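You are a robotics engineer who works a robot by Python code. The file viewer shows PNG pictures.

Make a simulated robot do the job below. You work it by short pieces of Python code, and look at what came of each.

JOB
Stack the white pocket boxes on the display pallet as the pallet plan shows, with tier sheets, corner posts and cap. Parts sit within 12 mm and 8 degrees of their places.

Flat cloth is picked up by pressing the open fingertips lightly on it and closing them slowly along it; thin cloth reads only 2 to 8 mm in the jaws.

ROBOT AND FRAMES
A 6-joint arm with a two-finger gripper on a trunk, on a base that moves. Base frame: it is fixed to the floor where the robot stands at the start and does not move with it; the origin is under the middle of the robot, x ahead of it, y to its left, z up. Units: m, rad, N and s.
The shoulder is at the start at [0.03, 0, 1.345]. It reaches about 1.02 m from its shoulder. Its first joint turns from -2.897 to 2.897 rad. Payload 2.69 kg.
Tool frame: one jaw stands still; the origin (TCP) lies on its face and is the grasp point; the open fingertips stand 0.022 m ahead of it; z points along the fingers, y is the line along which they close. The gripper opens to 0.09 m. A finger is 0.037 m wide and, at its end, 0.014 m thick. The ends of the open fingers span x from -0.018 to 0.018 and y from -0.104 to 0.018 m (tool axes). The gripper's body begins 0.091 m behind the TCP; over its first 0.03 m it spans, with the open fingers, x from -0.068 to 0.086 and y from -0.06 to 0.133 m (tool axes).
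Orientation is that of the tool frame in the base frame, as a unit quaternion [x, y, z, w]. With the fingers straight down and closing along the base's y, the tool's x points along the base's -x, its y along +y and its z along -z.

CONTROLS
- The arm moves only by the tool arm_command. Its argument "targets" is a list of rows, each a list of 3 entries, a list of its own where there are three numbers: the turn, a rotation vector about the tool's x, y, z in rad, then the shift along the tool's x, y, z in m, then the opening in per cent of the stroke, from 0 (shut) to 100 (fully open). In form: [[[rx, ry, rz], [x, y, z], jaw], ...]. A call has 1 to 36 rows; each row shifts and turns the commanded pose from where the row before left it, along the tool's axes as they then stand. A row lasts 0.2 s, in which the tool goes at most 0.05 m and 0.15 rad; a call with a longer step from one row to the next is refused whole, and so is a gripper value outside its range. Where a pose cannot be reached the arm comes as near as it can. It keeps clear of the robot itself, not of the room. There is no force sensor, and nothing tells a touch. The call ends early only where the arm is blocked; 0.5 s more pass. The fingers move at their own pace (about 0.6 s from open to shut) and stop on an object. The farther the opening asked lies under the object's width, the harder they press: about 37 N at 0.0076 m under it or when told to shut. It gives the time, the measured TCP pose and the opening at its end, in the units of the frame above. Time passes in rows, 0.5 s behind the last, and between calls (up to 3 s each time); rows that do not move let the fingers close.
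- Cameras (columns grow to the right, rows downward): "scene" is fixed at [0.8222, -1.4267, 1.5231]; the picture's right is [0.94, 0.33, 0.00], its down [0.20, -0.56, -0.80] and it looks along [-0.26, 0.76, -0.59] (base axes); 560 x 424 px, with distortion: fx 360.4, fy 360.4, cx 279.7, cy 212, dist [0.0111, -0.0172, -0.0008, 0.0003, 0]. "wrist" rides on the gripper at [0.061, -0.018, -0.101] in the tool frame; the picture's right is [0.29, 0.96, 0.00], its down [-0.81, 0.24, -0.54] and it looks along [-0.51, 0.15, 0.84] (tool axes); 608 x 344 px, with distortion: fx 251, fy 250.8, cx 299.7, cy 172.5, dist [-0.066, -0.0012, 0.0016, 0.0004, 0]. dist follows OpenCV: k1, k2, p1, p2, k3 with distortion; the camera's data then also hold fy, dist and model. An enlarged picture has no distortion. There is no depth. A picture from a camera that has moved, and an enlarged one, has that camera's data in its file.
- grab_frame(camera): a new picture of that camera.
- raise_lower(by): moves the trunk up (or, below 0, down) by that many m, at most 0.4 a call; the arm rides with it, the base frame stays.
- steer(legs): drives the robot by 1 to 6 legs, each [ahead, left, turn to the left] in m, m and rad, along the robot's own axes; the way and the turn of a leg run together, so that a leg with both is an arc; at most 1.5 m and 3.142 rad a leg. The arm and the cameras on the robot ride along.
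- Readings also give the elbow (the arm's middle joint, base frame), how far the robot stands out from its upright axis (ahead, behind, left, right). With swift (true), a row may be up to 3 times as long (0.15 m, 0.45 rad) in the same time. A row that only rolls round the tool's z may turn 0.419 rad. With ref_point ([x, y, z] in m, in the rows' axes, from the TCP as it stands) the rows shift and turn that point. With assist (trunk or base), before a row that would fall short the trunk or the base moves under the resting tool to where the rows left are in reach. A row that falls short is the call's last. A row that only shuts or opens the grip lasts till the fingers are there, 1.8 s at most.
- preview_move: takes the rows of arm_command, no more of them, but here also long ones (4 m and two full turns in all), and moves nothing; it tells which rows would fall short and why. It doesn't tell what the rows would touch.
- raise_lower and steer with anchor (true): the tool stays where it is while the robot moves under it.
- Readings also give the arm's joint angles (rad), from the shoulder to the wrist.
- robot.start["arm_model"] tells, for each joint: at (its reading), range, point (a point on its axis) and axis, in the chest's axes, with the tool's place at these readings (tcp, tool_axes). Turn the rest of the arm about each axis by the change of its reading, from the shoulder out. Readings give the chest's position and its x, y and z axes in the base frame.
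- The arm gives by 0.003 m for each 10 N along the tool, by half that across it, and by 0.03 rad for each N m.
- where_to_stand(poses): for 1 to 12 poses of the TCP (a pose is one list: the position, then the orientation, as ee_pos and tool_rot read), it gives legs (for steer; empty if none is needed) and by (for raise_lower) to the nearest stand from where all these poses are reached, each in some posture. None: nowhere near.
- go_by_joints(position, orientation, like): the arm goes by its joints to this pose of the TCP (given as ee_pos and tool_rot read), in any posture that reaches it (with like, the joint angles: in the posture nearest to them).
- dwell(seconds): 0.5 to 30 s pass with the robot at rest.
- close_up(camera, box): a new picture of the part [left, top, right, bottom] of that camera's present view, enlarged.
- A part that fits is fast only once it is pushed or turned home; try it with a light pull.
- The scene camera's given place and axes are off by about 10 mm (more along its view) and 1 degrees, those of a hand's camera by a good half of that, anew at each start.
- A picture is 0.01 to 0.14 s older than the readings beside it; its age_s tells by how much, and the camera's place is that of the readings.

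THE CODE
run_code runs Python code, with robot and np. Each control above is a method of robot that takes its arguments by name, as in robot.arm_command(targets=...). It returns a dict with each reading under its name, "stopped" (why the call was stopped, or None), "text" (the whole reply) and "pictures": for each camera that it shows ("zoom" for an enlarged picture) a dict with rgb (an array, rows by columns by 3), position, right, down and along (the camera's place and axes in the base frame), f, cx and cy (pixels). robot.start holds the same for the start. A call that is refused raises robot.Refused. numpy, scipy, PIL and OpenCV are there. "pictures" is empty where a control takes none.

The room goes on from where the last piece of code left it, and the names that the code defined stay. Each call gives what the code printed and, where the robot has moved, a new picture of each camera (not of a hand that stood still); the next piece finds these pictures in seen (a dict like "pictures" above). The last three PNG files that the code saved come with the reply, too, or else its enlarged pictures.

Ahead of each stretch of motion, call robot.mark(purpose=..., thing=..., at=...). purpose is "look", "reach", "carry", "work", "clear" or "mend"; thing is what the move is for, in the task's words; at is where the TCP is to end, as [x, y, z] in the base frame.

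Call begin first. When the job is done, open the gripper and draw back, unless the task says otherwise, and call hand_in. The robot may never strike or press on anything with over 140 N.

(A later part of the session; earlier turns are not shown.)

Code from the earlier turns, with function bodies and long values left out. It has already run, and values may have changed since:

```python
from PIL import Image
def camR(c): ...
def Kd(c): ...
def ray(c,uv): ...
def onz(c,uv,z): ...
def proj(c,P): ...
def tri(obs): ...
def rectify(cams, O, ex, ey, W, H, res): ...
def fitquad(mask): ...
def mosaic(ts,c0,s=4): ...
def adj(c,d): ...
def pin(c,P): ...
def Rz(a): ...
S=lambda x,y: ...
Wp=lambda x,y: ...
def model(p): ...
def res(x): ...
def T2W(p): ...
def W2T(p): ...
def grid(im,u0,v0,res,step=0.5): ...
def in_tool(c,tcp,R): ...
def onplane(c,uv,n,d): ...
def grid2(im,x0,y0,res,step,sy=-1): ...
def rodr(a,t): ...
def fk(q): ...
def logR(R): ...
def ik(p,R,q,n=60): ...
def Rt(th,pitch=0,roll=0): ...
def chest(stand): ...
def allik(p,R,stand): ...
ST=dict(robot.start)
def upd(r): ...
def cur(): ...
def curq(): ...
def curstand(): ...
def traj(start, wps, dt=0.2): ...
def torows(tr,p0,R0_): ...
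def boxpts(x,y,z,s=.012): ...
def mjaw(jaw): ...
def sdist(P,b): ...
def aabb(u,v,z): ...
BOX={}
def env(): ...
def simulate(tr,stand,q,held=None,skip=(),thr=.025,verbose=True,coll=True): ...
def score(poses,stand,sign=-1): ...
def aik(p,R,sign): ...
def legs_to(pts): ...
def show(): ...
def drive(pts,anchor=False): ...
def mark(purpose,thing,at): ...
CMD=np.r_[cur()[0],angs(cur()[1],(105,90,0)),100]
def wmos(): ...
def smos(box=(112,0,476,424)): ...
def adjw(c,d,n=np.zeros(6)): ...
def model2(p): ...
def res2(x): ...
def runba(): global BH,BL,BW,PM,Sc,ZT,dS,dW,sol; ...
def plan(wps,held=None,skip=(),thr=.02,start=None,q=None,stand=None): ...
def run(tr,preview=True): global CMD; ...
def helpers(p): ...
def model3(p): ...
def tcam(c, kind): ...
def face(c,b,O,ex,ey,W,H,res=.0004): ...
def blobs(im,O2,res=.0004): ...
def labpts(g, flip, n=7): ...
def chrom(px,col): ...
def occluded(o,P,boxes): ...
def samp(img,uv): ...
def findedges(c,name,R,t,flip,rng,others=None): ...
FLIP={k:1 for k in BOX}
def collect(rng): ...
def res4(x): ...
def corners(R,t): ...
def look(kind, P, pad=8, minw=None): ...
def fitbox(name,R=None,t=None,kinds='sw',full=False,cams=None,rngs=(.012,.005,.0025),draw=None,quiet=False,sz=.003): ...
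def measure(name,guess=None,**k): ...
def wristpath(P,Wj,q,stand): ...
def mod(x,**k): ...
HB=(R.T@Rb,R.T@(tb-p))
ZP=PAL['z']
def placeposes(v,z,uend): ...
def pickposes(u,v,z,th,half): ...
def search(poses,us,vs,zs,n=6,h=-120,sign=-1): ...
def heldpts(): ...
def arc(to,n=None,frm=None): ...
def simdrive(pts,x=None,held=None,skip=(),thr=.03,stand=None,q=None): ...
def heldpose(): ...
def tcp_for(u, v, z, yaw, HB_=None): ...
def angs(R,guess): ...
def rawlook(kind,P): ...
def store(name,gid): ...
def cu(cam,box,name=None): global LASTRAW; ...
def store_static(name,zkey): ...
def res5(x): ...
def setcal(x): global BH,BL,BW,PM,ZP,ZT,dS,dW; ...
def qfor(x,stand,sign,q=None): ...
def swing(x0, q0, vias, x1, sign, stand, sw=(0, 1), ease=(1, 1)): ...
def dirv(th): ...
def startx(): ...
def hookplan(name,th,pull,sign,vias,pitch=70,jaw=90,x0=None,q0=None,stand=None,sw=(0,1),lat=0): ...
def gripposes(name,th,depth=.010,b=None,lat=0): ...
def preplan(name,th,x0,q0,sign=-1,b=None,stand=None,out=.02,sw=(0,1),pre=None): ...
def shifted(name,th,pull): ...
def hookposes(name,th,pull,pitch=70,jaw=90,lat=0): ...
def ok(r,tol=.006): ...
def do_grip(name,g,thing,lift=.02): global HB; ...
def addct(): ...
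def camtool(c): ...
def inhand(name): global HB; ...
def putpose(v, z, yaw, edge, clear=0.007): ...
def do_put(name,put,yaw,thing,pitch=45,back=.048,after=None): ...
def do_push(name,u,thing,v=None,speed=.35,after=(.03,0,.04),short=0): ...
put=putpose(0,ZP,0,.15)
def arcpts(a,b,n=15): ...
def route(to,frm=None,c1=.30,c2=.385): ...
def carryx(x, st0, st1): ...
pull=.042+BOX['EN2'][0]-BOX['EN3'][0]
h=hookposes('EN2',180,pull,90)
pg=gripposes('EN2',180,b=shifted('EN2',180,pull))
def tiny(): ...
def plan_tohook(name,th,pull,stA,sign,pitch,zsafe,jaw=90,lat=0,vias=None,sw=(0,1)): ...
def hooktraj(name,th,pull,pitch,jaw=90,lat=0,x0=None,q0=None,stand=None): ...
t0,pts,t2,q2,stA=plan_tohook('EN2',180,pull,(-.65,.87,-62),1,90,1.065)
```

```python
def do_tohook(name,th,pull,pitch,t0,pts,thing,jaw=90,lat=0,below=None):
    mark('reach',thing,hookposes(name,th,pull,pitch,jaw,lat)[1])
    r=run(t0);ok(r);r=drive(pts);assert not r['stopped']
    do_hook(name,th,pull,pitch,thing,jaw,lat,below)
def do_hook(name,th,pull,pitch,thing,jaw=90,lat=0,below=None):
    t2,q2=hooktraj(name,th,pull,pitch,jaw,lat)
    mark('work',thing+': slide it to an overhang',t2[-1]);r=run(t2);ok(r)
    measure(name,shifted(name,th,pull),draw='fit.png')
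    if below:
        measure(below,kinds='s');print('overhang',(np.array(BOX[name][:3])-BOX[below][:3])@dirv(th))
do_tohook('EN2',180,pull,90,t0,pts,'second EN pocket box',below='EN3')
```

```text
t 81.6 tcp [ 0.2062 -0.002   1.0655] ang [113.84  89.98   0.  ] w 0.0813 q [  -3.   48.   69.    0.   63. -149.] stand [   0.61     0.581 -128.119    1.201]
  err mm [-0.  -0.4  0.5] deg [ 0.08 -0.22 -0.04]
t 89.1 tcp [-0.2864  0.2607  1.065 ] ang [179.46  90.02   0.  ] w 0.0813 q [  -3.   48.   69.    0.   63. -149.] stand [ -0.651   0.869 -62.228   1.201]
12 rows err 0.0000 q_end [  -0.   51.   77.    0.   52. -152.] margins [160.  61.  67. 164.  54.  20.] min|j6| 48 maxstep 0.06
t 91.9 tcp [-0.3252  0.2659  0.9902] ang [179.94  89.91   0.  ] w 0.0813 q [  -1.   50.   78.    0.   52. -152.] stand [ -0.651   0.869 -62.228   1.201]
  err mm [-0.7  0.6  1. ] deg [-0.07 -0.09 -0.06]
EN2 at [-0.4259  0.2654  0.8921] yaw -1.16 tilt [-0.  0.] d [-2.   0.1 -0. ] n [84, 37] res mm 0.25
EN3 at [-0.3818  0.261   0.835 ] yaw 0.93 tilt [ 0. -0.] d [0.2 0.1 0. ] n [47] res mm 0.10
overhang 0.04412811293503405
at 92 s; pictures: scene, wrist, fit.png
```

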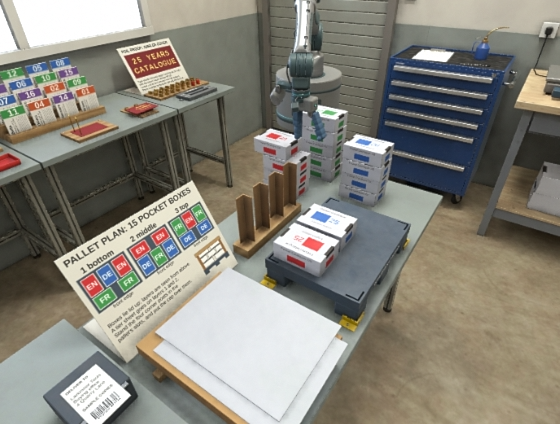

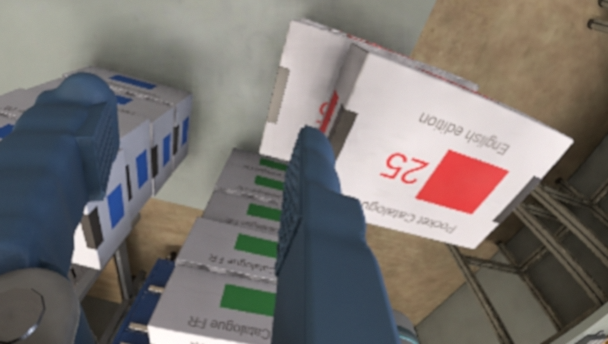

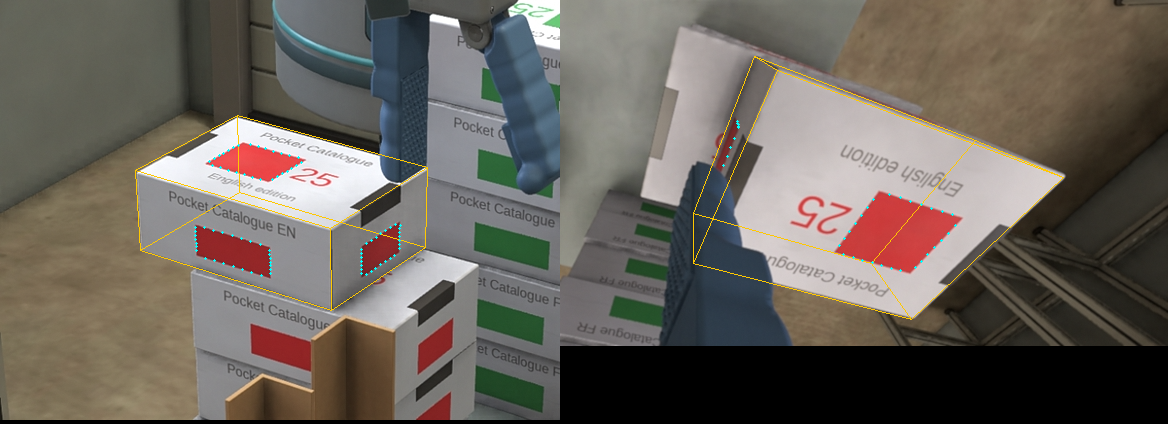

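```python
def do_grip(name,g,thing,lift=.02):
    global HB
    g=mod(g,dz=.0003,th=CMD[3]+(g[3]-CMD[3]+180)%360-180);b=BOX[name];R=Rt(*g[3:6]);HB=(R.T@Rz(b[3]),R.T@(np.array(b[:3])-g[:3]))
    tr=plan([(mod(g,dz=-.005,jaw=90),.45,.15),(mod(g,jaw=80),1,.1,.3),(mod(g,jaw=45),1,.05,.5),(mod(g,jaw=45),1,.1,.7),(mod(g,dz=lift,jaw=45),.35,.2)],skip=[name],thr=.012)
    mark('reach',thing,g);r=run(tr);ok(r)
    assert .052<ST['width']<.064,'grip width'
    del BOX[name];inhand(name);fitbox(name,*heldpose(),kinds='s',draw='fit.png')
def do_pick(name,th,thing,out=.015,lat=0,depth=.010,sw=(0,1)):
    pre,g=gripposes(name,th,depth,lat=lat);t3,q3=preplan(name,th,startx(),curq(),out=out,pre=pre,sw=sw)
    mark('reach',thing,g);r=run(t3);ok(r);do_grip(name,g,thing)
def plan_carry(put,stB,zc,vias=None,above=.035):
    st0=curstand();stB=(*stB[:3],st0[3]);xa=mod(put,z=zc);xb=carryx(xa,stB,st0);x0=startx();xb[3]=x0[3]+(xb[3]-x0[3]+270)%360-270
    w=[(mod(x0,z=zc,pi=0,ro=0),1,.7)]+[(np.r_[v[0],v[1],zc,v[2],0,0,45],1,1.) for v in(vias or [])]+[(xb,1,.3)]
    t0=traj(x0,w);q0=simulate(t0,st0,curq(),held=heldpts(),thr=.03)[0][-1]
    pts=route(stB[:3]);print(np.round(pts,2),'hand before drive',xb[:4].round(2));simdrive(pts,x=xb,q=q0,held=heldpts())
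    t1=traj(xa,[(mod(put,dz=above),1,.3)]);simulate(t1,stB,q0,held=heldpts());return t0,pts
def do_carry(name,put,t0,pts,thing,above=.035):
    mark('carry',thing,put);r=run(t0);ok(r);r=drive(pts);assert not r['stopped']
    CMD[3]=put[3]+(CMD[3]-put[3]+180)%360-180
    tr=plan([(mod(put,dz=above),1,.3)],held=heldpts());r=run(tr);ok(r);inhand(name);fitbox(name,*heldpose(),kinds='s',draw='fit.png')
do_pick('EN2',180,'second EN pocket box')
yaw=np.pi;put=putpose(.125,ZP,yaw,.15);print(put)
print(search(placeposes(.125,ZP,.02),np.arange(.4,.7,.05),np.arange(.5,.9,.05),[1.2],n=10))
t0,pts=plan_carry(put,(.50,.66,-128),1.165)
```

```text
20 rows err 0.0000 q_end [  42.   83.   74. -102.  -95.  -67.] margins [120.  35.  22.  62.  20.  24.] min|j6| 1 maxstep 0.19
   near: fixed-EN2 19mm@19
t 97.1 tcp [-0.5424  0.2678  0.885 ] ang [178.86  -0.02   0.29] w 0.0892 q [  42.   82.   75. -102.  -95.  -68.] stand [ -0.653   0.867 -62.228   1.202]
  err mm [ 1.5 -0.  -0.1] deg [ 0.29 -0.02  0.02]
13 rows err 0.0000 q_end [ 37.  78.  80. -98. -93. -69.] margins [123.  35.  67.  63.  20. 103.] min|j6| 93 maxstep 0.03
   near: fixed-EN3 11mm@5
t 100.9 tcp [-0.4942  0.2667  0.9101] ang [178.91   0.92  -0.01] w 0.0588 q [ 37.  78.  81. -98. -92. -69.] stand [ -0.652   0.868 -62.228   1.201]
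  err mm [-0.3 -0.1 -2.3] deg [0.   0.92 0.07]
in hand [ 0.0006 -0.0003  0.0674] yaw 179.97 n 28
EN2 at [-0.4282  0.2689  0.9093] yaw -1.31 tilt [-0.92 -0.01] d [-1.4  4.1  0. ] n [84] res mm 0.28
[ 0.179   0.1244  0.805   0.0281  0.      0.     45.    ]
[(26, np.float64(0.55), np.float64(0.7), 1.2), (26, np.float64(0.55), np.float64(0.65), 1.2), (25, np.float64(0.6), np.float64(0.65), 1.2), (25, np.float64(0.55), np.float64(0.6), 1.2), (25, np.float64(0.5), np.float64(0.7), 1.2), (25, np.float64(0.5), np.float64(0.65), 1.2), (25, np.float64(0.5), np.float64(0.6), 1.2), (24, np.float64(0.6), np.float64(0.6), 1.2), (24, np.float64(0.6), np.float64(0.55), 1.2), (24, np.float64(0.55), np.float64(0.55), 1.2)]
21 rows err 0.0000 q_end [ -30.   42.  109.   83.  -86. -118.] margins [127.  42.   8.  66.  21.  54.] min|j6| 79 maxstep 0.29
   near: fixed-EN3 23mm@0, block-FR1 24mm@19
[[   0.33    0.86 -115.45]
 [   0.5     0.66 -128.  ]] hand before drive [-0.3   0.36  1.16 65.8 ]
drive: top 0.30 frame 0.37 bench 0.44 {('block', 'FR1'): (np.float64(0.029), 0)} end tcp [0.179  0.1244 1.165 ]
9 rows err 0.0000 q_end [ -31.   85.   85.   83.  -88. -101.] margins [133.  33.  38.  81.  27.  55.] min|j6| 86 maxstep 0.11
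   near: held-DE1 18mm@7, fixed-pallet 22mm@8
at 101 s; pictures: scene, wrist, fit.png
```

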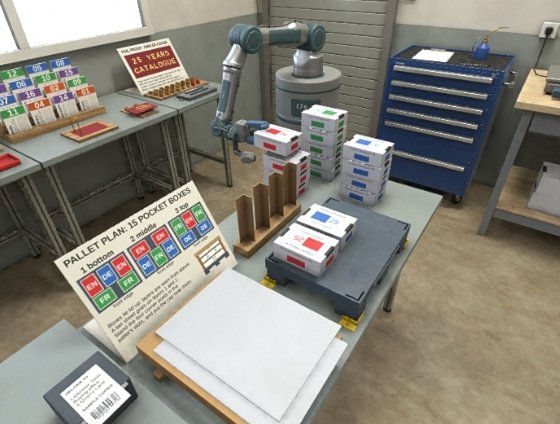

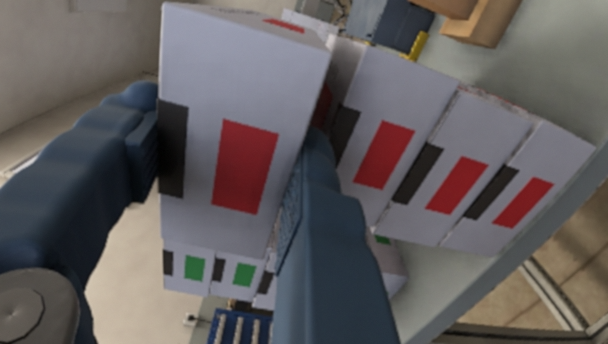

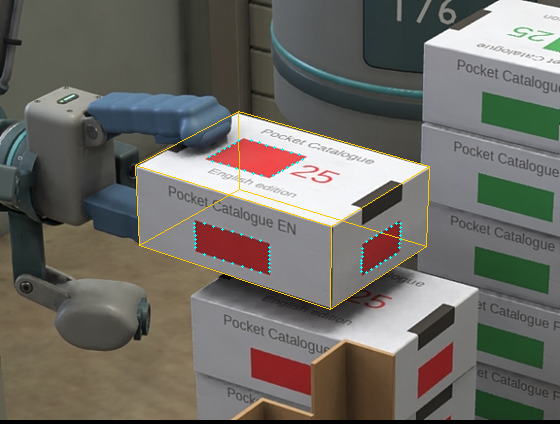

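```python
def polarvias(x0,x1,stand,n=3,shrink=.06):
    c=np.array(stand[:2]);w=[x[:2]+.238*dirv(x[3])[:2]-c for x in(x0,x1)];r=[np.linalg.norm(a) for a in w];a=[np.arctan2(v[1],v[0]) for v in w];a[1]=a[0]+(a[1]-a[0]+np.pi)%(2*np.pi)-np.pi;out=[]
    for f in np.arange(1,n+1)/(n+1):
        rr=r[0]+f*(r[1]-r[0])-shrink*np.sin(np.pi*f);aa=a[0]+f*(a[1]-a[0]);th=x0[3]+f*(x1[3]-x0[3]);p=c+rr*np.array([np.cos(aa),np.sin(aa)])-.238*dirv(th)[:2];out.append((p[0],p[1],th))
    return out
def plan_carry(put,stB,zc,above=.035,zl=None):
    st0=curstand();stB=(*stB[:3],st0[3]);xa=mod(put,z=zc);xb=carryx(xa,stB,st0);x0=startx();xb[3]=x0[3]+(xb[3]-x0[3]+270)%360-270
    n=int(abs(xb[3]-x0[3])//35);vias=polarvias(x0,xb,st0,n,.02*n) if n else []
    w=[(mod(x0,z=zl or zc-.02,pi=0,ro=0),1,.6)]+[(np.r_[v[0],v[1],zc,v[2],0,0,45],1,.6) for v in vias]+[(xb,1,.3)]
    t0=traj(x0,w);q0=simulate(t0,st0,curq(),held=heldpts(),thr=.03)[0][-1]
    pts=route(stB[:3]);print(np.round(pts,2),'hand before drive',xb[:4].round(2));simdrive(pts,x=xb,q=q0,held=heldpts())
    t1=traj(xa,[(mod(put,dz=above),1,.3)]);simulate(t1,stB,q0,held=heldpts());return t0,pts
t0,pts=plan_carry(put,(.50,.66,-128),1.175)
do_carry('EN2',put,t0,pts,'EN pocket box to layer 1, back right')
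```

```text
21 rows err 0.0000 q_end [ -30.   41.  109.   83.  -86. -119.] margins [127.  42.  30.  66.  21.  53.] min|j6| 65 maxstep 0.26
   near: fixed-EN3 22mm@0
[[   0.33    0.86 -115.45]
 [   0.5     0.66 -128.  ]] hand before drive [-0.3   0.36  1.18 65.8 ]
drive: top 0.30 frame 0.37 bench 0.44 {} end tcp [0.179  0.1244 1.175 ]
9 rows err 0.0000 q_end [ -31.   85.   85.   83.  -88. -101.] margins [133.  33.  38.  81.  27.  54.] min|j6| 86 maxstep 0.11
   near: held-DE1 18mm@7, fixed-pallet 22mm@8
t 105.8 tcp [-0.2976  0.357   1.1787] ang [65.9   0.87  1.24] w 0.0588 q [ -30.   40.  110.   84.  -86. -118.] stand [ -0.649   0.871 -62.228   1.202]
  err mm [-1.9  1.6  3.7] deg [ 0.29 -1.49  0.1 ]
t 112.9 tcp [0.1726 0.1267 1.1795] ang [0.08 0.23 0.89] w 0.0588 q [ -30.   40.  110.   84.  -86. -119.] stand [   0.497    0.658 -127.832    1.201]
9 rows err 0.0000 q_end [ -31.   84.   85.   83.  -89. -100.] margins [133.  34.  37.  81.  26.  55.] min|j6| 86 maxstep 0.11
   near: held-DE1 18mm@7
t 115.9 tcp [0.1788 0.126  0.8406] ang [-0.06  0.21 -0.14] w 0.0588 q [ -31.   84.   86.   83.  -89. -100.] stand [   0.496    0.658 -127.832    1.201]
  err mm [-0.2  1.5  0.6] deg [ 0.14 -0.21 -0.08]
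in hand [ 0.0008 -0.0001  0.0673] yaw 179.94 n 28
EN2 at [0.1118 0.1257 0.8404] yaw -179.94 tilt [-0.21 -0.14] d [ 0.3 -1.  -0. ] n [56] res mm 0.12
at 116 s; pictures: scene, wrist, fit.png
```

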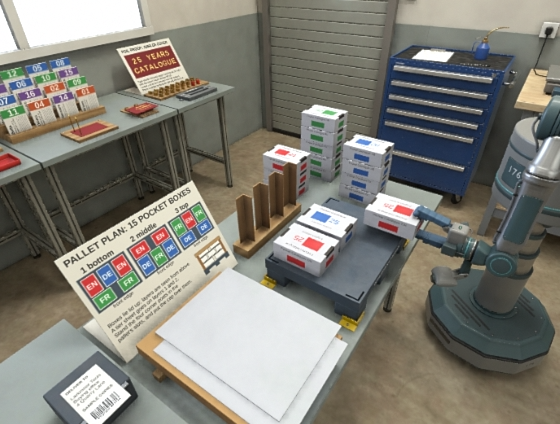

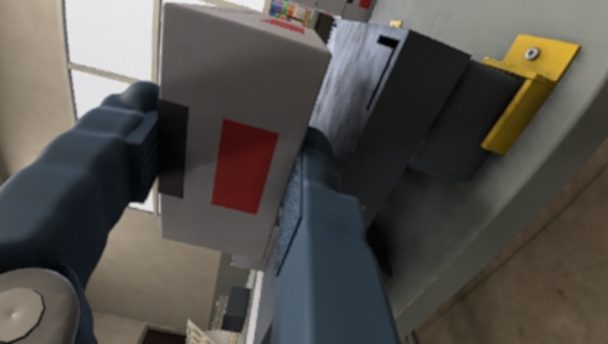

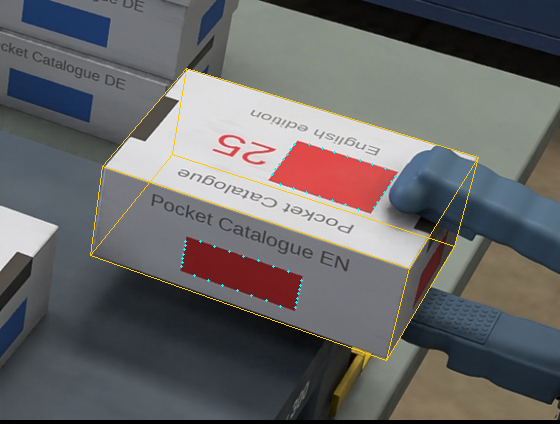

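```python
do_put('EN2',put,np.pi,'EN pocket box onto the pallet deck')
assert abs(BOX['EN2'][1]-.125)<.005 and abs(np.sin(BOX['EN2'][3]))<.03
do_push('EN2',-.056,'EN pocket box: push it to layer 1, back right',v=.125,after=(.03,.01,.05))
measure('DE1',kinds='s');measure('FR1',kinds='s');measure('FR2',kinds='s')
pull=.039+BOX['FR2'][1]-BOX['FR1'][1];print(pull)
h=hookposes('FR1',90,pull,70);pg=gripposes('FR1',90,b=shifted('FR1',90,pull))
for st in[(.3,.86),(.2,.9),(.1,.9),(.1,1.0),(0,1.0),(.2,1.0)]:
    st=(*st,-128,1.202)
    for pitch in(70,90):
        h=hookposes('FR1',90,pull,pitch);print(st,pitch,score(h,st,1)[0],score(h,st,1)[1],score(pg,st))
```

```text
18 rows err 0.0000 q_end [ -27.   60.  103.   97.  -44. -114.] margins [128.  28.  44.  67.  26.  58.] min|j6| 44 maxstep 0.14
   near: fixed-pallet 7mm@2
t 120.6 tcp [0.217  0.1254 0.8516] ang [ 0.46 44.83  0.26] w 0.081 q [ -28.   60.  103.   96.  -45. -113.] stand [   0.496    0.658 -127.832    1.202]
  err mm [-1.3  0.3 -0.7] deg [-0.19  0.17  0.27]
EN2 at [0.1112 0.1255 0.8047] yaw 179.88 tilt [0. 0.] d [-0.5  0.3  0. ] n [56] res mm 0.09
16 rows err 0.0000 q_end [ -12.   57.   98.   92.  -39. -127.] margins [137.  54.  44.  68.  71.  45.] min|j6| 38 maxstep 0.08
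t 124.6 tcp [0.0665 0.1359 0.9012] ang [-0.25 44.96  0.08] w 0.081 q [ -12.   56.   98.   92.  -40. -127.] stand [   0.495    0.659 -127.832    1.2  ]
  err mm [-0.4  0.9 -1.1] deg [-0.05  0.04 -0.3 ]
EN2 at [-0.0557  0.1258  0.8047] yaw -179.98 tilt [-0. -0.] d [0.3 0.8 0. ] n [56] res mm 0.09
DE1 at [-0.0586  0.0033  0.8047] yaw -0.25 tilt [-0.  0.] d [-0.2  0.2  0. ] n [56] res mm 0.11
FR1 at [-0.3352  0.4723  0.9492] yaw 0.18 tilt [ 0. -0.] d [ 0.1 -0.  -0. ] n [84] res mm 0.08
FR2 at [-0.333   0.4685  0.8921] yaw -0.70 tilt [ 0. -0.] d [ 0.2 -0.3  0. ] n [56] res mm 0.06
0.035184066818408466
(0.3, 0.86, -128, 1.202) 70 5.739333975529689 [[  21.   57.   57.   21.   58. -159.]
 [  21.   60.   58.   22.   54. -161.]
 [  25.   56.   66.   23.   51. -166.]] (np.float64(24.6857468041236), array([[ 52.,  78.,  73., -91., -90., -61.],
       [ 48.,  77.,  74., -87., -88., -61.]]))
(0.3, 0.86, -128, 1.202) 90 14.47332313423178 [[  16.   67.   35.    0.   78. -144.]
 [  16.   69.   37.    0.   74. -144.]
 [  19.   62.   51.    0.   67. -147.]] (np.float64(24.6857468041236), array([[ 52.,  78.,  73., -91., -90., -61.],
       [ 48.,  77.,  74., -87., -88., -61.]]))
(0.2, 0.9, -128, 1.202) 70 7.823349882936287 [[  14.   48.   76.   22.   46. -156.]
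 [  14.   51.   77.   24.   42. -158.]
 [  17.   48.   84.   26.   40. -164.]] (np.float64(25.838532515739974), array([[ 48.,  71.,  95., -86., -89., -77.],
       [ 43.,  71.,  95., -81., -88., -76.]]))
(0.2, 0.9, -128, 1.202) 90 32.0334628499643 [[   9.   55.   59.    0.   66. -137.]
 [   9.   58.   61.    0.   62. -137.]
 [  12.   53.   71.    0.   56. -140.]] (np.float64(25.838532515739974), array([[ 48.,  71.,  95., -86., -89., -77.],
       [ 43.,  71.,  95., -81., -88., -76.]]))
(0.1, 0.9, -128, 1.202) 70 6.390586912087295 [[   8.   38.   94.   25.   36. -155.]
 [   8.   42.   95.   28.   32. -158.]
 [  11.   39.  102.   32.   30. -166.]] (np.float64(24.88053753072078), array([[ 47.,  68., 113., -85., -90., -91.],
       [ 41.,  67., 113., -79., -90., -90.]]))
(0.1, 0.9, -128, 1.202) 90 38.08491845978419 [[   3.   44.   80.    0.   56. -131.]
 [   3.   48.   81.    0.   51. -131.]
 [   6.   43.   90.    0.   47. -134.]] (np.float64(24.88053753072078), array([[ 47.,  68., 113., -85., -90., -91.],
       [ 41.,  67., 113., -79., -90., -90.]]))
(0.1, 1.0, -128, 1.202) 70 21.283794737799976 [[   2.   47.   76.   19.   42. -142.]
 [   2.   51.   77.   21.   38. -144.]
 [   4.   46.   86.   24.   35. -151.]] (np.float64(25.460345074896956), array([[ 34.,  69., 110., -72., -90., -88.],
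       [ 28.,  68., 108., -67., -88., -86.]]))
(0.1, 1.0, -128, 1.202) 90 36.04550885662681 [[  -2.   56.   56.    0.   68. -126.]
 [  -2.   59.   58.    0.   63. -126.]
 [  -0.   53.   70.    0.   57. -128.]] (np.float64(25.460345074896956), array([[ 34.,  69., 110., -72., -90., -88.],
       [ 28.,  68., 108., -67., -88., -86.]]))
(0, 1.0, -128, 1.202) 70 17.474858151664495 [[  -6.   40.   91.   19.   34. -137.]
 [  -6.   44.   92.   22.   29. -140.]
 [  -3.   40.  100.   27.   26. -147.]] (np.float64(20.125896487239224), array([[  29.,   68.,  124.,  -68.,  -95., -102.],
       [  22.,   67.,  122.,  -61.,  -94.,  -98.]]))
(0, 1.0, -128, 1.202) 90 40.53512759984517 [[  -9.   48.   73.    0.   59. -119.]
 [  -9.   51.   75.    0.   55. -119.]
 [  -7.   46.   85.    0.   49. -121.]] (np.float64(20.125896487239224), array([[  29.,   68.,  124.,  -68.,  -95., -102.],
       [  22.,   67.,  122.,  -61.,  -94.,  -98.]]))
(0.2, 1.0, -128, 1.202) 70 20.309706417751958 [[   8.   58.   54.   18.   55. -144.]
 [   8.   61.   56.   19.   51. -146.]
 [  10.   56.   67.   21.   46. -152.]] (np.float64(28.851696428988916), array([[ 37.,  72.,  92., -76., -86., -75.],
       [ 32.,  72.,  90., -72., -84., -73.]]))
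(0.2, 1.0, -128, 1.202) 90 -99 None (np.float64(28.851696428988916), array([[ 37.,  72.,  92., -76., -86., -75.],
       [ 32.,  72.,  90., -72., -84., -73.]]))
at 125 s; pictures: scene, wrist, fit.png
```

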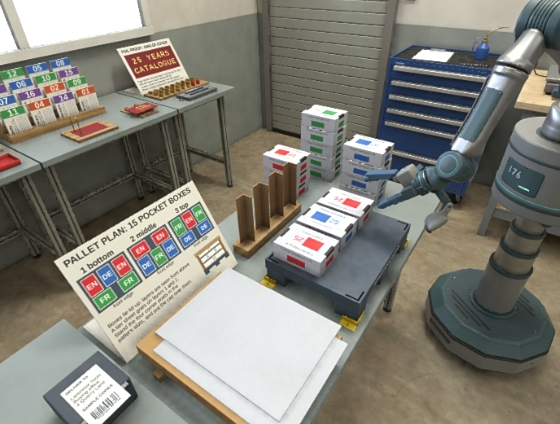

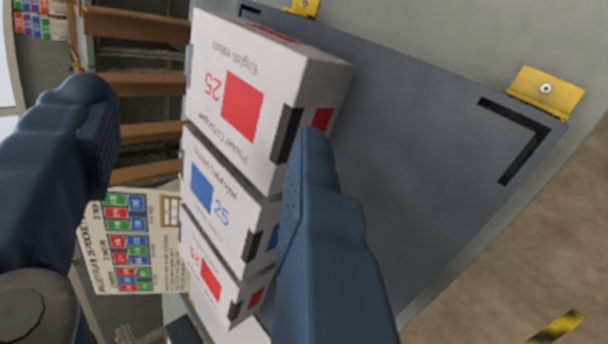

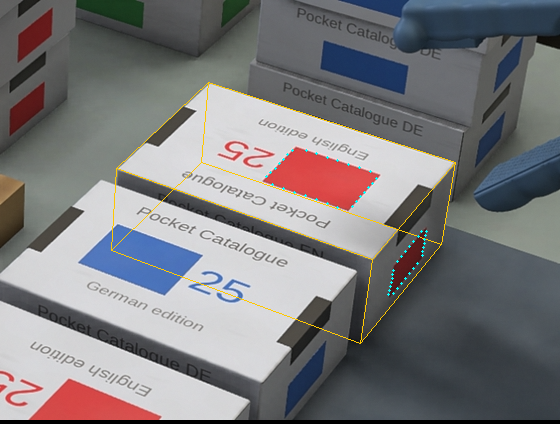

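```python
pull=.036+BOX['FR2'][1]-BOX['FR1'][1]
t0,pts,t2,q2,stA=plan_tohook('FR1',90,pull,(.2,.9,-128),1,90,1.065,vias=[[.03,.17,1.04]])
t3,q3=preplan('FR1',90,t2[-1],q2,b=shifted('FR1',90,pull),stand=stA);tiny()
```

```text
17 rows err 0.0000 q_end [   9.   54.   59.    0.   68. -137.] margins [152.  63.  33.  78.  47.  35.] min|j6| 2 maxstep 0.19
[[   0.33    0.85 -128.  ]
 [   0.2     0.9  -128.  ]] [[-0.05 -0.25 -0.  ]
 [ 0.04 -0.13 -0.  ]]
drive: top 0.29 frame 0.36 bench 0.52 {} end tcp [-0.3352  0.3906  1.065 ]
10 rows err 0.0000 q_end [  11.   51.   68.    0.   62. -139.] margins [152.  61.  57. 164.  48.  32.] min|j6| 57 maxstep 0.05
18 rows err 0.0000 q_end [ 48.  71.  96. -86. -89. -76.] margins [116.  47.  19.  78.  26.  36.] min|j6| 6 maxstep 0.20
   near: fixed-FR1 19mm@17
at 125 s; pictures: none, as the robot has not moved
```

```python
def route(to,frm=None,c1=.28,c2=.355):
    a=(frm or curstand())[:3]
    def clr(P,m=0): return min(np.hypot(np.maximum(np.maximum(-.468-P[:,0],0),P[:,0]-.191),np.maximum(P[:,1]-.571,0)).min()-c1,np.hypot(np.maximum(np.maximum(-.455-P[:,0],0),P[:,0]-.11),np.maximum(P[:,1]-.54,0)).min()-c2)
    e=min(0,clr(np.array([a[:2],to[:2]])))-.002
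    P,L=arcpts(a,to,30)
    if clr(P)>=e and L<1.49:return [tuple(to)]
    e=min(.02,clr(np.array([a[:2],to[:2]])))-.002
    def cost(m):
        P1,L1_=arcpts(a,m);P2,L2_=arcpts(m,to);d1=P1[-1]-P1[-2];d2=P2[1]-P2[0];k=1-d1@d2/np.linalg.norm(d1)/np.linalg.norm(d2)
        return L1_+L2_+30*max(0,e-clr(np.vstack([P1,P2])))+.5*k+.01*(abs(m[2]-a[2])+abs(to[2]-m[2]))+10*max(0,L1_-1.45)+10*max(0,L2_-1.45)
    from scipy.optimize import minimize
    best=min((minimize(cost,[u,.95,a[2]+f*(to[2]-a[2])],method='Nelder-Mead') for u in(-.3,.1,.3) for f in(.3,.8)),key=lambda s:s.fun)
    return [tuple(best.x),tuple(to)]
t0,pts,t2,q2,stA=plan_tohook('FR1',90,pull,(.21,.92,-105),1,90,1.065,vias=[[.03,.22,1.04]])
assert len(pts)==1
do_tohook('FR1',90,pull,90,t0,pts,'top FR pocket box',below='FR2')
```

```text
16 rows err 0.0000 q_end [  32.   59.   48.    0.   73. -137.] margins [132.  59.  30.  78.  42.  35.] min|j6| 2 maxstep 0.19
[[   0.21    0.92 -105.  ]] [[-0.11 -0.37  0.4 ]]
drive: top 0.29 frame 0.36 bench 0.50 {} end tcp [-0.3352  0.3906  1.065 ]
10 rows err 0.0000 q_end [  34.   55.   59.    0.   66. -139.] margins [129.  56.  47. 164.  43.  32.] min|j6| 61 maxstep 0.06
t 129.0 tcp [-0.2123  0.3803  1.0639] ang [67.33 89.89  0.  ] w 0.081 q [  32.   58.   50.    0.   72. -137.] stand [   0.492    0.661 -127.832    1.203]
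  err mm [ 0.8 -1.9 -1.1] deg [-0.25 -0.33  0.17]
t 131.8 tcp [-0.3307  0.3844  1.0656] ang [90.19 89.95  0.  ] w 0.081 q [  32.   58.   50.    0.   72. -137.] stand [   0.21     0.917 -105.2      1.2  ]
10 rows err 0.0000 q_end [  34.   55.   60.    0.   66. -140.] margins [129.  56.  47. 164.  43.  32.] min|j6| 61 maxstep 0.06
t 134.9 tcp [-0.3356  0.4298  1.0443] ang [90.3  90.11  0.  ] w 0.081 q [  34.   54.   61.   -0.   65. -140.] stand [   0.21     0.918 -105.086    1.2  ]
  err mm [-0.5  2.1 -1.9] deg [0.11 0.01 0.3 ]
FR1 at [-0.3349  0.5067  0.9492] yaw 0.54 tilt [ 0. -0.] d [0.2 2.2 0. ] n [84, 25] res mm 0.16
FR2 at [-0.333   0.4686  0.8921] yaw -0.71 tilt [ 0. -0.] d [0.  0.1 0. ] n [58] res mm 0.07
overhang 0.03812330879505854
at 135 s; pictures: scene, wrist, fit.png
```

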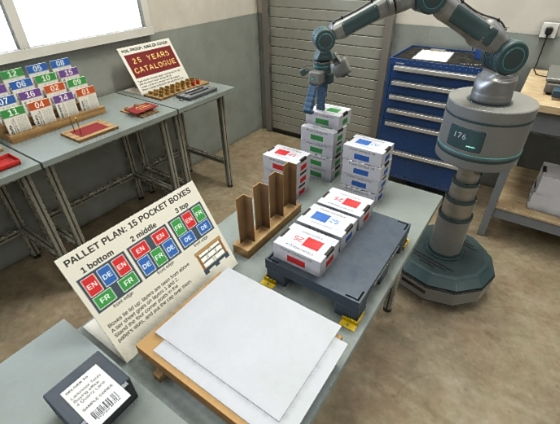

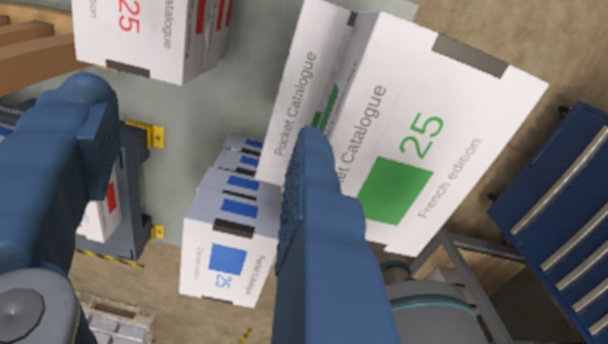

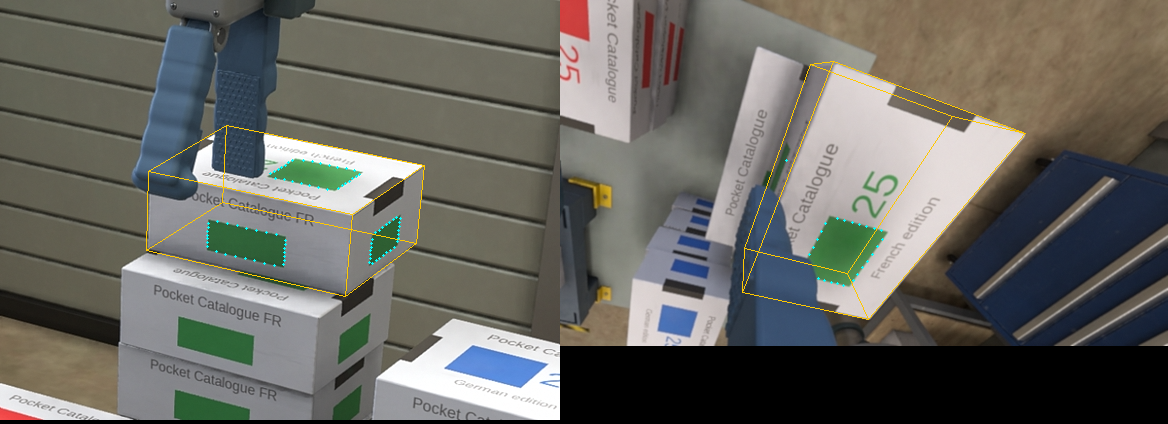

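```python
for k in range(2,6):FLIP['FR%d'%k]=-1
do_pick('FR1',90,'top FR pocket box',depth=.007)
yaw=-np.pi/2;put=putpose(-.103,ZP,yaw,.15);print(put)
print(search([put,mod(put,du=.05),mod(put,du=-.025,dz=.035)],np.arange(.4,.7,.05),np.arange(.3,.9,.05),[1.2],n=10))
t0,pts=plan_carry(put,(.53,.47,-140),1.115)
```

```text
19 rows err 0.0000 q_end [ 70.  72.  91. -86. -89. -73.] margins [94. 46. 23. 78. 26. 36.] min|j6| 1 maxstep 0.19
   near: fixed-FR1 22mm@18
t 139.2 tcp [-0.3335  0.6044  0.9425] ang [90.43 -0.4   0.05] w 0.0899 q [ 70.  72.  92. -85. -89. -74.] stand [   0.21     0.92  -105.086    1.201]
  err mm [ 2.3 -0.5  0.3] deg [-0.4  -0.05 -0.11]
13 rows err 0.0000 q_end [ 65.  69.  92. -81. -87. -71.] margins [95. 46. 55. 79. 26. 99.] min|j6| 87 maxstep 0.04
   near: fixed-FR2 9mm@3
t 142.7 tcp [-0.337   0.5548  0.9694] ang [90.43  0.56 -0.07] w 0.0576 q [ 65.  68.  93. -81. -86. -72.] stand [   0.208    0.919 -105.086    1.201]
  err mm [-1.6 -0.2 -0.1] deg [ 0.56  0.08 -0.11]
in hand [-0.0004 -0.0002  0.0484] yaw -89.89 n 28
FR1 at [-0.3369  0.5083  0.9691] yaw 0.63 tilt [-0.07  0.56] d [-0.7  1.9  0. ] n [84] res mm 0.12
[ 0.179  -0.1027  0.805  -0.1062  0.      0.     45.    ]
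[(28, np.float64(0.65), np.float64(0.4), 1.2), (27, np.float64(0.6), np.float64(0.4), 1.2), (27, np.float64(0.55), np.float64(0.45), 1.2), (26, np.float64(0.65), np.float64(0.35), 1.2), (26, np.float64(0.6), np.float64(0.45), 1.2), (26, np.float64(0.55), np.float64(0.4), 1.2), (26, np.float64(0.5), np.float64(0.45), 1.2), (25, np.float64(0.65), np.float64(0.45), 1.2), (25, np.float64(0.6), np.float64(0.35), 1.2), (25, np.float64(0.55), np.float64(0.35), 1.2)]
21 rows err 0.0000 q_end [ -40.   52.   99.   82.  -85. -119.] margins [99. 51. 32. 82. 29. 53.] min|j6| 68 maxstep 0.18
   near: block-FR2 20mm@6, block-DE2 22mm@7, fixed-FR2 23mm@0
[[   0.46    0.7  -139.99]
 [   0.53    0.47 -140.  ]] hand before drive [ 0.25  0.25  1.12 34.81]
drive: top 0.30 frame 0.37 bench 0.52 {} end tcp [ 0.179  -0.1027  1.115 ]
8 rows err 0.0000 q_end [ -41.   87.   75.   81.  -87. -108.] margins [123.  31.  49.  82.  28.  54.] min|j6| 85 maxstep 0.10
   near: fixed-pallet 22mm@7
at 143 s; pictures: scene, wrist, fit.png
```

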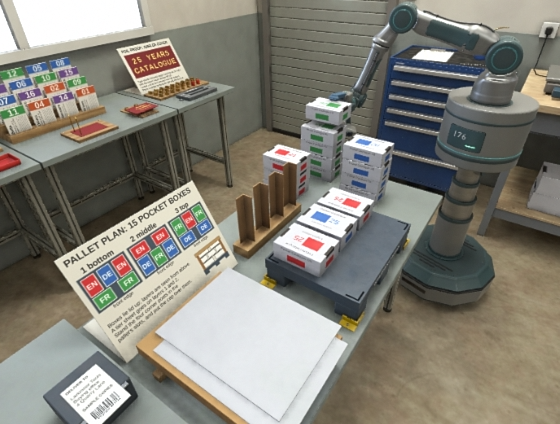

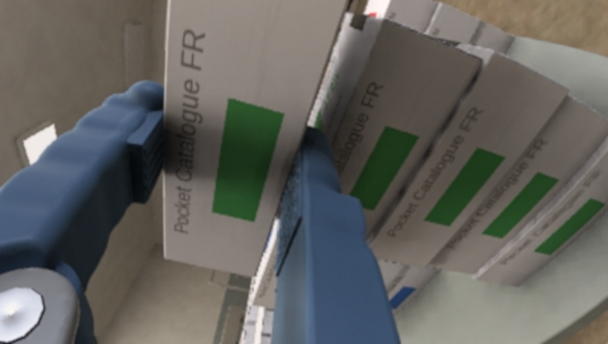

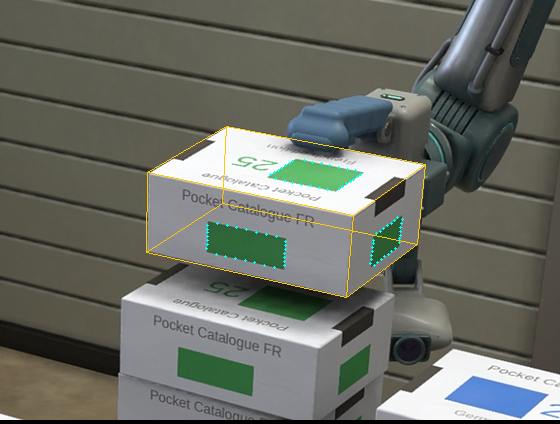

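```python
t0,pts=plan_carry(put,(.53,.47,-140),1.125,zl=1.12)
do_carry('FR1',put,t0,pts,'FR pocket box to layer 1, front left')
```

```text
22 rows err 0.0000 q_end [ -40.   51.   99.   82.  -85. -120.] margins [99. 51. 32. 82. 29. 52.] min|j6| 67 maxstep 0.18
   near: fixed-FR2 23mm@0
[[   0.46    0.7  -139.99]
 [   0.53    0.47 -140.  ]] hand before drive [ 0.25  0.25  1.12 34.81]
drive: top 0.30 frame 0.37 bench 0.52 {} end tcp [ 0.179  -0.1027  1.125 ]
8 rows err 0.0000 q_end [ -41.   87.   75.   81.  -87. -108.] margins [123.  31.  48.  82.  28.  53.] min|j6| 85 maxstep 0.11
   near: fixed-pallet 22mm@7
t 148.4 tcp [0.2496 0.2498 1.1272] ang [34.93 -0.25  0.07] w 0.0577 q [ -40.   50.  101.   81.  -86. -119.] stand [   0.215    0.917 -105.086    1.201]
  err mm [1.1 1.1 2.2] deg [-0.2   0.16  0.12]
t 152.1 tcp [ 0.1695 -0.0912  1.1292] ang [-0.22 -0.03  0.18] w 0.0577 q [ -40.   49.  101.   81.  -85. -119.] stand [   0.524    0.472 -140.036    1.201]
8 rows err 0.0000 q_end [ -41.   87.   75.   82.  -87. -108.] margins [123.  31.  46.  82.  28.  54.] min|j6| 85 maxstep 0.11
t 154.9 tcp [ 0.1787 -0.106   0.838 ] ang [-0.17 -0.33  0.16] w 0.0577 q [ -41.   87.   74.   82.  -87. -109.] stand [   0.524    0.472 -140.036    1.202]
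  err mm [-0.3 -3.3 -2. ] deg [-0.16  0.33 -0.06]
in hand [-0.0004 -0.0002  0.0486] yaw -89.83 n 26
FR1 at [ 0.1277 -0.1059  0.8385] yaw -89.23 tilt [ 0.16 -0.33] d [-2.5  0.3  0. ] n [56] res mm 0.13
at 155 s; pictures: scene, wrist, fit.png
```

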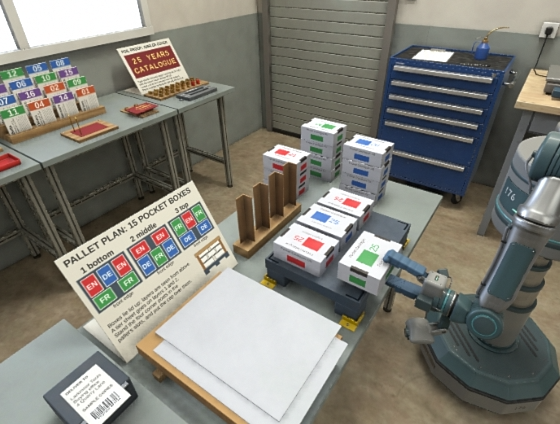

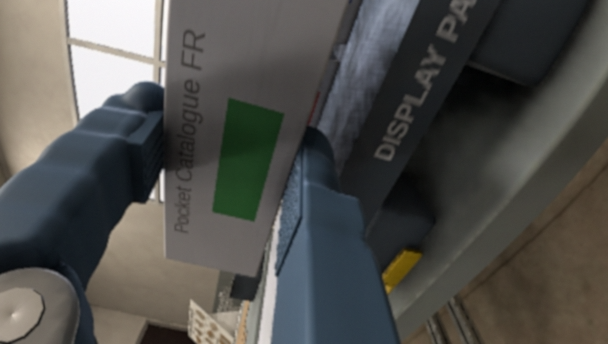

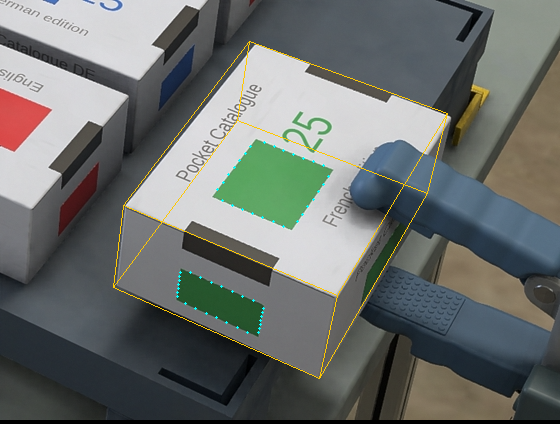

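```python
do_put('FR1',mod(put,du=.0015),yaw,'FR pocket box onto the pallet deck',pitch=0,back=.044)
assert abs(BOX['FR1'][1]+.103)<.005 and abs(np.cos(BOX['FR1'][3]))<.03
do_push('FR1',.0795,'FR pocket box: push it to layer 1, front left',v=-.103,speed=.25,after=(.035,0,.03))
measure('EN1',kinds='s');measure('FR2',kinds='s');measure('FR3',kinds='s')
pull=.036+BOX['FR3'][1]-BOX['FR2'][1];print(pull)
t0,pts,t2,q2,stA=plan_tohook('FR2',90,pull,(.21,.92,-85),1,90,1.01,vias=[[.17,.05,1.0]])
```

```text
13 rows err 0.0000 q_end [ -46.   87.   75.   86.  -89. -107.] margins [118.  25.  67.  78.  26.  63.] min|j6| 87 maxstep 0.06
   near: fixed-pallet 8mm@2
t 158.7 tcp [ 0.2229 -0.1019  0.8387] ang [ 0.3   0.18 -0.37] w 0.0806 q [ -46.   87.   76.   86.  -89. -107.] stand [   0.527    0.472 -140.036    1.203]
  err mm [0.6 1.2 2. ] deg [ 0.37 -0.18  0.3 ]
FR1 at [ 0.1304 -0.1015  0.8047] yaw -89.04 tilt [-0.  0.] d [-1.5  1.5  0. ] n [56] res mm 0.16
10 rows err 0.0000 q_end [ -42.   83.   79.   82.  -87. -108.] margins [119.  30.  68.  79.  27.  63.] min|j6| 86 maxstep 0.07
t 161.2 tcp [ 0.1907 -0.1028  0.8658] ang [-0.22  0.19  0.15] w 0.0806 q [ -43.   83.   78.   83.  -88. -108.] stand [   0.527    0.472 -140.036    1.203]
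  err mm [-0.3  0.2 -0.9] deg [-0.15 -0.19 -0.22]
FR1 at [ 0.0781 -0.1021  0.8047] yaw -89.49 tilt [-0.  0.] d [-1.4  0.9  0. ] n [60] res mm 0.13
EN1 at [-0.0569 -0.1238  0.8047] yaw 179.95 tilt [0. 0.] d [-0.1  0.1 -0. ] n [56] res mm 0.16
FR2 at [-0.333   0.4684  0.8921] yaw -0.67 tilt [ 0. -0.] d [-0.  -0.2  0. ] n [84] res mm 0.10
FR3 at [-0.3369  0.4726  0.835 ] yaw 0.87 tilt [0. 0.] d [ 0.5 -0.1  0. ] n [56] res mm 0.05
0.04021942441386728
23 rows err 0.0000 q_end [  52.   64.   47.    0.   69. -137.] margins [112.  38.  10.  83.  29.  31.] min|j6| 0 maxstep 0.20
[[  0.21   0.92 -85.  ]] [[-0.3  -0.48  0.96]]
drive: top 0.28 frame 0.36 bench 0.50 {} end tcp [-0.333   0.3867  1.01  ]
11 rows err 0.0000 q_end [  55.   60.   60.    0.   61. -140.] margins [109.  50.  45. 164.  47.  32.] min|j6| 57 maxstep 0.06
at 161 s; pictures: scene, wrist, fit.png
```

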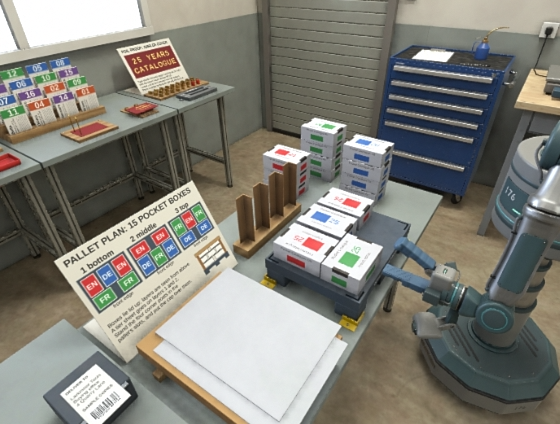

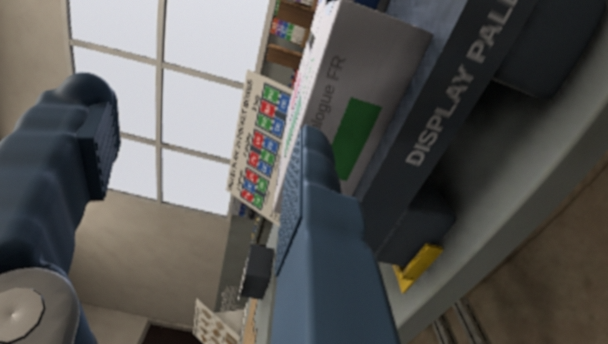

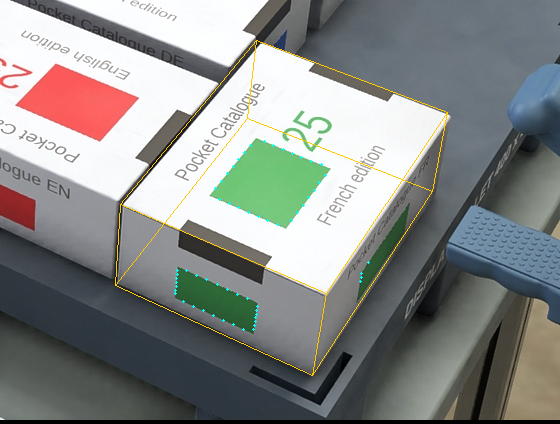

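```python
t0,pts,t2,q2,stA=plan_tohook('FR2',90,pull,(.21,.92,-85),1,90,1.01,vias=[[.17,-.1,.96],[.02,.1,1.03]])
do_tohook('FR2',90,pull,90,t0,pts,'second FR pocket box',below='FR3')
```

```text
23 rows err 0.0000 q_end [  52.   64.   47.    0.   69. -137.] margins [112.  38.  25.  83.  29.  31.] min|j6| 2 maxstep 0.19
[[  0.21   0.92 -85.  ]] [[-0.3  -0.48  0.96]]
drive: top 0.28 frame 0.36 bench 0.50 {} end tcp [-0.333   0.3867  1.01  ]
11 rows err 0.0000 q_end [  55.   60.   60.    0.   61. -140.] margins [109.  50.  45. 164.  47.  32.] min|j6| 57 maxstep 0.06
t 167.0 tcp [-0.222   0.6111  1.0102] ang [34.94 89.91  0.  ] w 0.0806 q [  52.   62.   51.    0.   67. -137.] stand [   0.522    0.478 -140.036    1.201]
  err mm [-0.4  0.2  0.2] deg [-0.11  0.04 -0.03]
t 170.5 tcp [-0.3263  0.384   1.0093] ang [89.83 89.9   0.  ] w 0.0806 q [  52.   62.   51.    0.   67. -137.] stand [  0.21    0.915 -85.147   1.201]
11 rows err 0.0000 q_end [  55.   59.   61.    0.   60. -140.] margins [108.  51.  47. 164.  48.  31.] min|j6| 56 maxstep 0.06
t 173.2 tcp [-0.3333  0.434   0.9897] ang [89.83 90.02  0.  ] w 0.0806 q [  55.   58.   62.    0.   60. -140.] stand [  0.21    0.915 -85.147   1.201]
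  err mm [-0.3  2.1  0.5] deg [ 0.01 -0.11 -0.17]
FR2 at [-0.3325  0.5101  0.8921] yaw -0.87 tilt [ 0. -0.] d [0.5 1.5 0. ] n [84, 31] res mm 0.22
FR3 at [-0.3372  0.4728  0.835 ] yaw 0.90 tilt [0. 0.] d [-0.3  0.2 -0. ] n [64] res mm 0.07
overhang 0.037309374429269404
at 173 s; pictures: scene, wrist, fit.png
```

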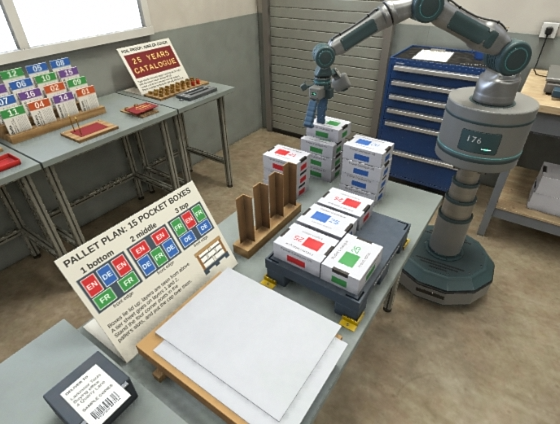

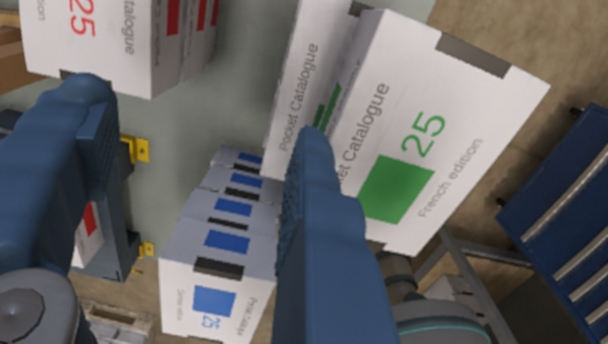

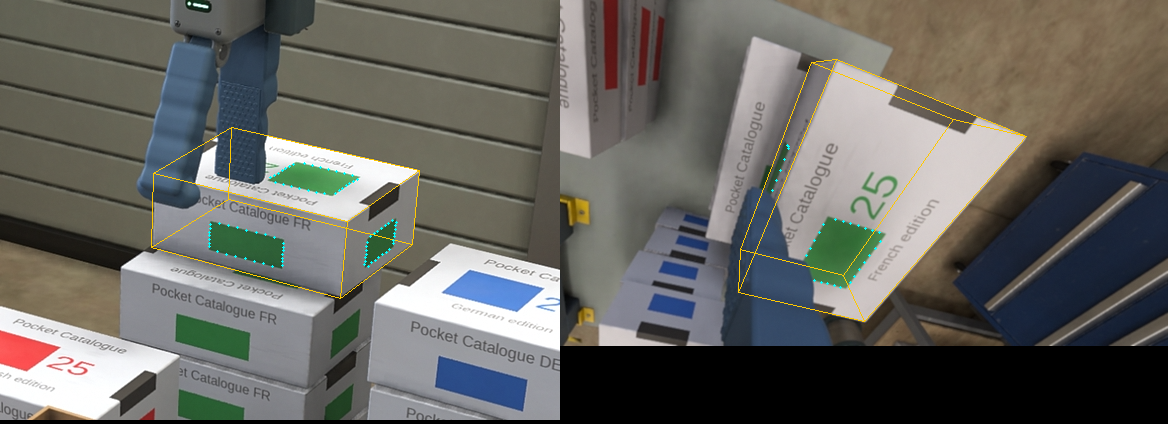

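```python
do_pick('FR2',90,'second FR pocket box',depth=.007)
yaw=-np.pi/2;put=putpose(.103,ZP,yaw,.15);print(put)
t0,pts=plan_carry(put,(.55,.58,-135),1.125,zl=1.12)
do_carry('FR2',put,t0,pts,'FR pocket box to layer 1, front right')
```

```text
18 rows err 0.0000 q_end [ 91.  80.  85. -85. -89. -75.] margins [73. 38. 26. 79. 26. 35.] min|j6| 4 maxstep 0.19
   near: fixed-FR2 22mm@17
t 177.7 tcp [-0.3323  0.608   0.8853] ang [88.95  0.    0.  ] w 0.0881 q [ 90.  80.  85. -85. -89. -75.] stand [  0.209   0.919 -85.147   1.202]
  err mm [-1.3 -0.3  0.2] deg [ 0.   -0.   -0.17]
13 rows err 0.0000 q_end [ 85.  77.  87. -80. -87. -73.] margins [75. 38. 60. 80. 27. 97.] min|j6| 87 maxstep 0.04
   near: fixed-FR3 8mm@3
t 181.3 tcp [-0.3322  0.5578  0.9113] ang [89.61  0.56 -0.08] w 0.0583 q [ 85.  76.  87. -81. -87. -73.] stand [  0.209   0.917 -85.147   1.202]
  err mm [-0.5 -0.5 -1.1] deg [0.56 0.07 0.48]
in hand [-0.0002 -0.      0.0457] yaw -89.92 n 28
FR2 at [-0.3328  0.5117  0.9109] yaw -0.57 tilt [-0.07  0.56] d [-0.4 -0.4  0. ] n [84] res mm 0.09
[ 0.179   0.1031  0.805  -0.0797  0.      0.     45.    ]
24 rows err 0.0000 q_end [ -31.   44.  117.   77.  -85. -108.] margins [79. 44. 20. 83. 29. 64.] min|j6| 72 maxstep 0.17
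   near: fixed-FR3 22mm@0
[[   0.55    0.58 -135.  ]] hand before drive [ 0.33  0.33  1.12 49.77]
drive: top 0.31 frame 0.38 bench 0.52 {} end tcp [0.179  0.1031 1.125 ]
8 rows err 0.0000 q_end [-31.  83.  93.  76. -89. -93.] margins [133.  35.  31.  87.  26.  65.] min|j6| 86 maxstep 0.11
   near: fixed-pallet 22mm@7
t 187.0 tcp [0.3373 0.3243 1.1245] ang [49.62 -0.57  0.48] w 0.0583 q [ -31.   44.  117.   77.  -86. -108.] stand [  0.215   0.915 -85.147   1.201]
  err mm [ 3.1 -1.8 -0.5] deg [-0.75  0.   -0.15]
t 190.3 tcp [0.1706 0.106  1.1246] ang [-0.74 -0.44  0.18] w 0.0583 q [ -31.   44.  117.   77.  -86. -108.] stand [   0.548    0.577 -135.395    1.201]
8 rows err 0.0000 q_end [-31.  83.  94.  76. -89. -93.] margins [133.  35.  30.  88.  26.  66.] min|j6| 86 maxstep 0.11
t 193.0 tcp [0.1781 0.1057 0.8408] ang [-0.22 -0.19 -0.15] w 0.0583 q [-32.  83.  94.  76. -90. -93.] stand [   0.548    0.577 -135.395    1.201]
  err mm [-0.9  2.6  0.8] deg [ 0.15  0.19 -0.14]
in hand [-0.0001  0.      0.0458] yaw -89.96 n 24
FR2 at [0.1304 0.1078 0.8409] yaw -89.80 tilt [-0.15 -0.19] d [-1.9  2.   0. ] n [56] res mm 0.11
at 193 s; pictures: scene, wrist, fit.png
```

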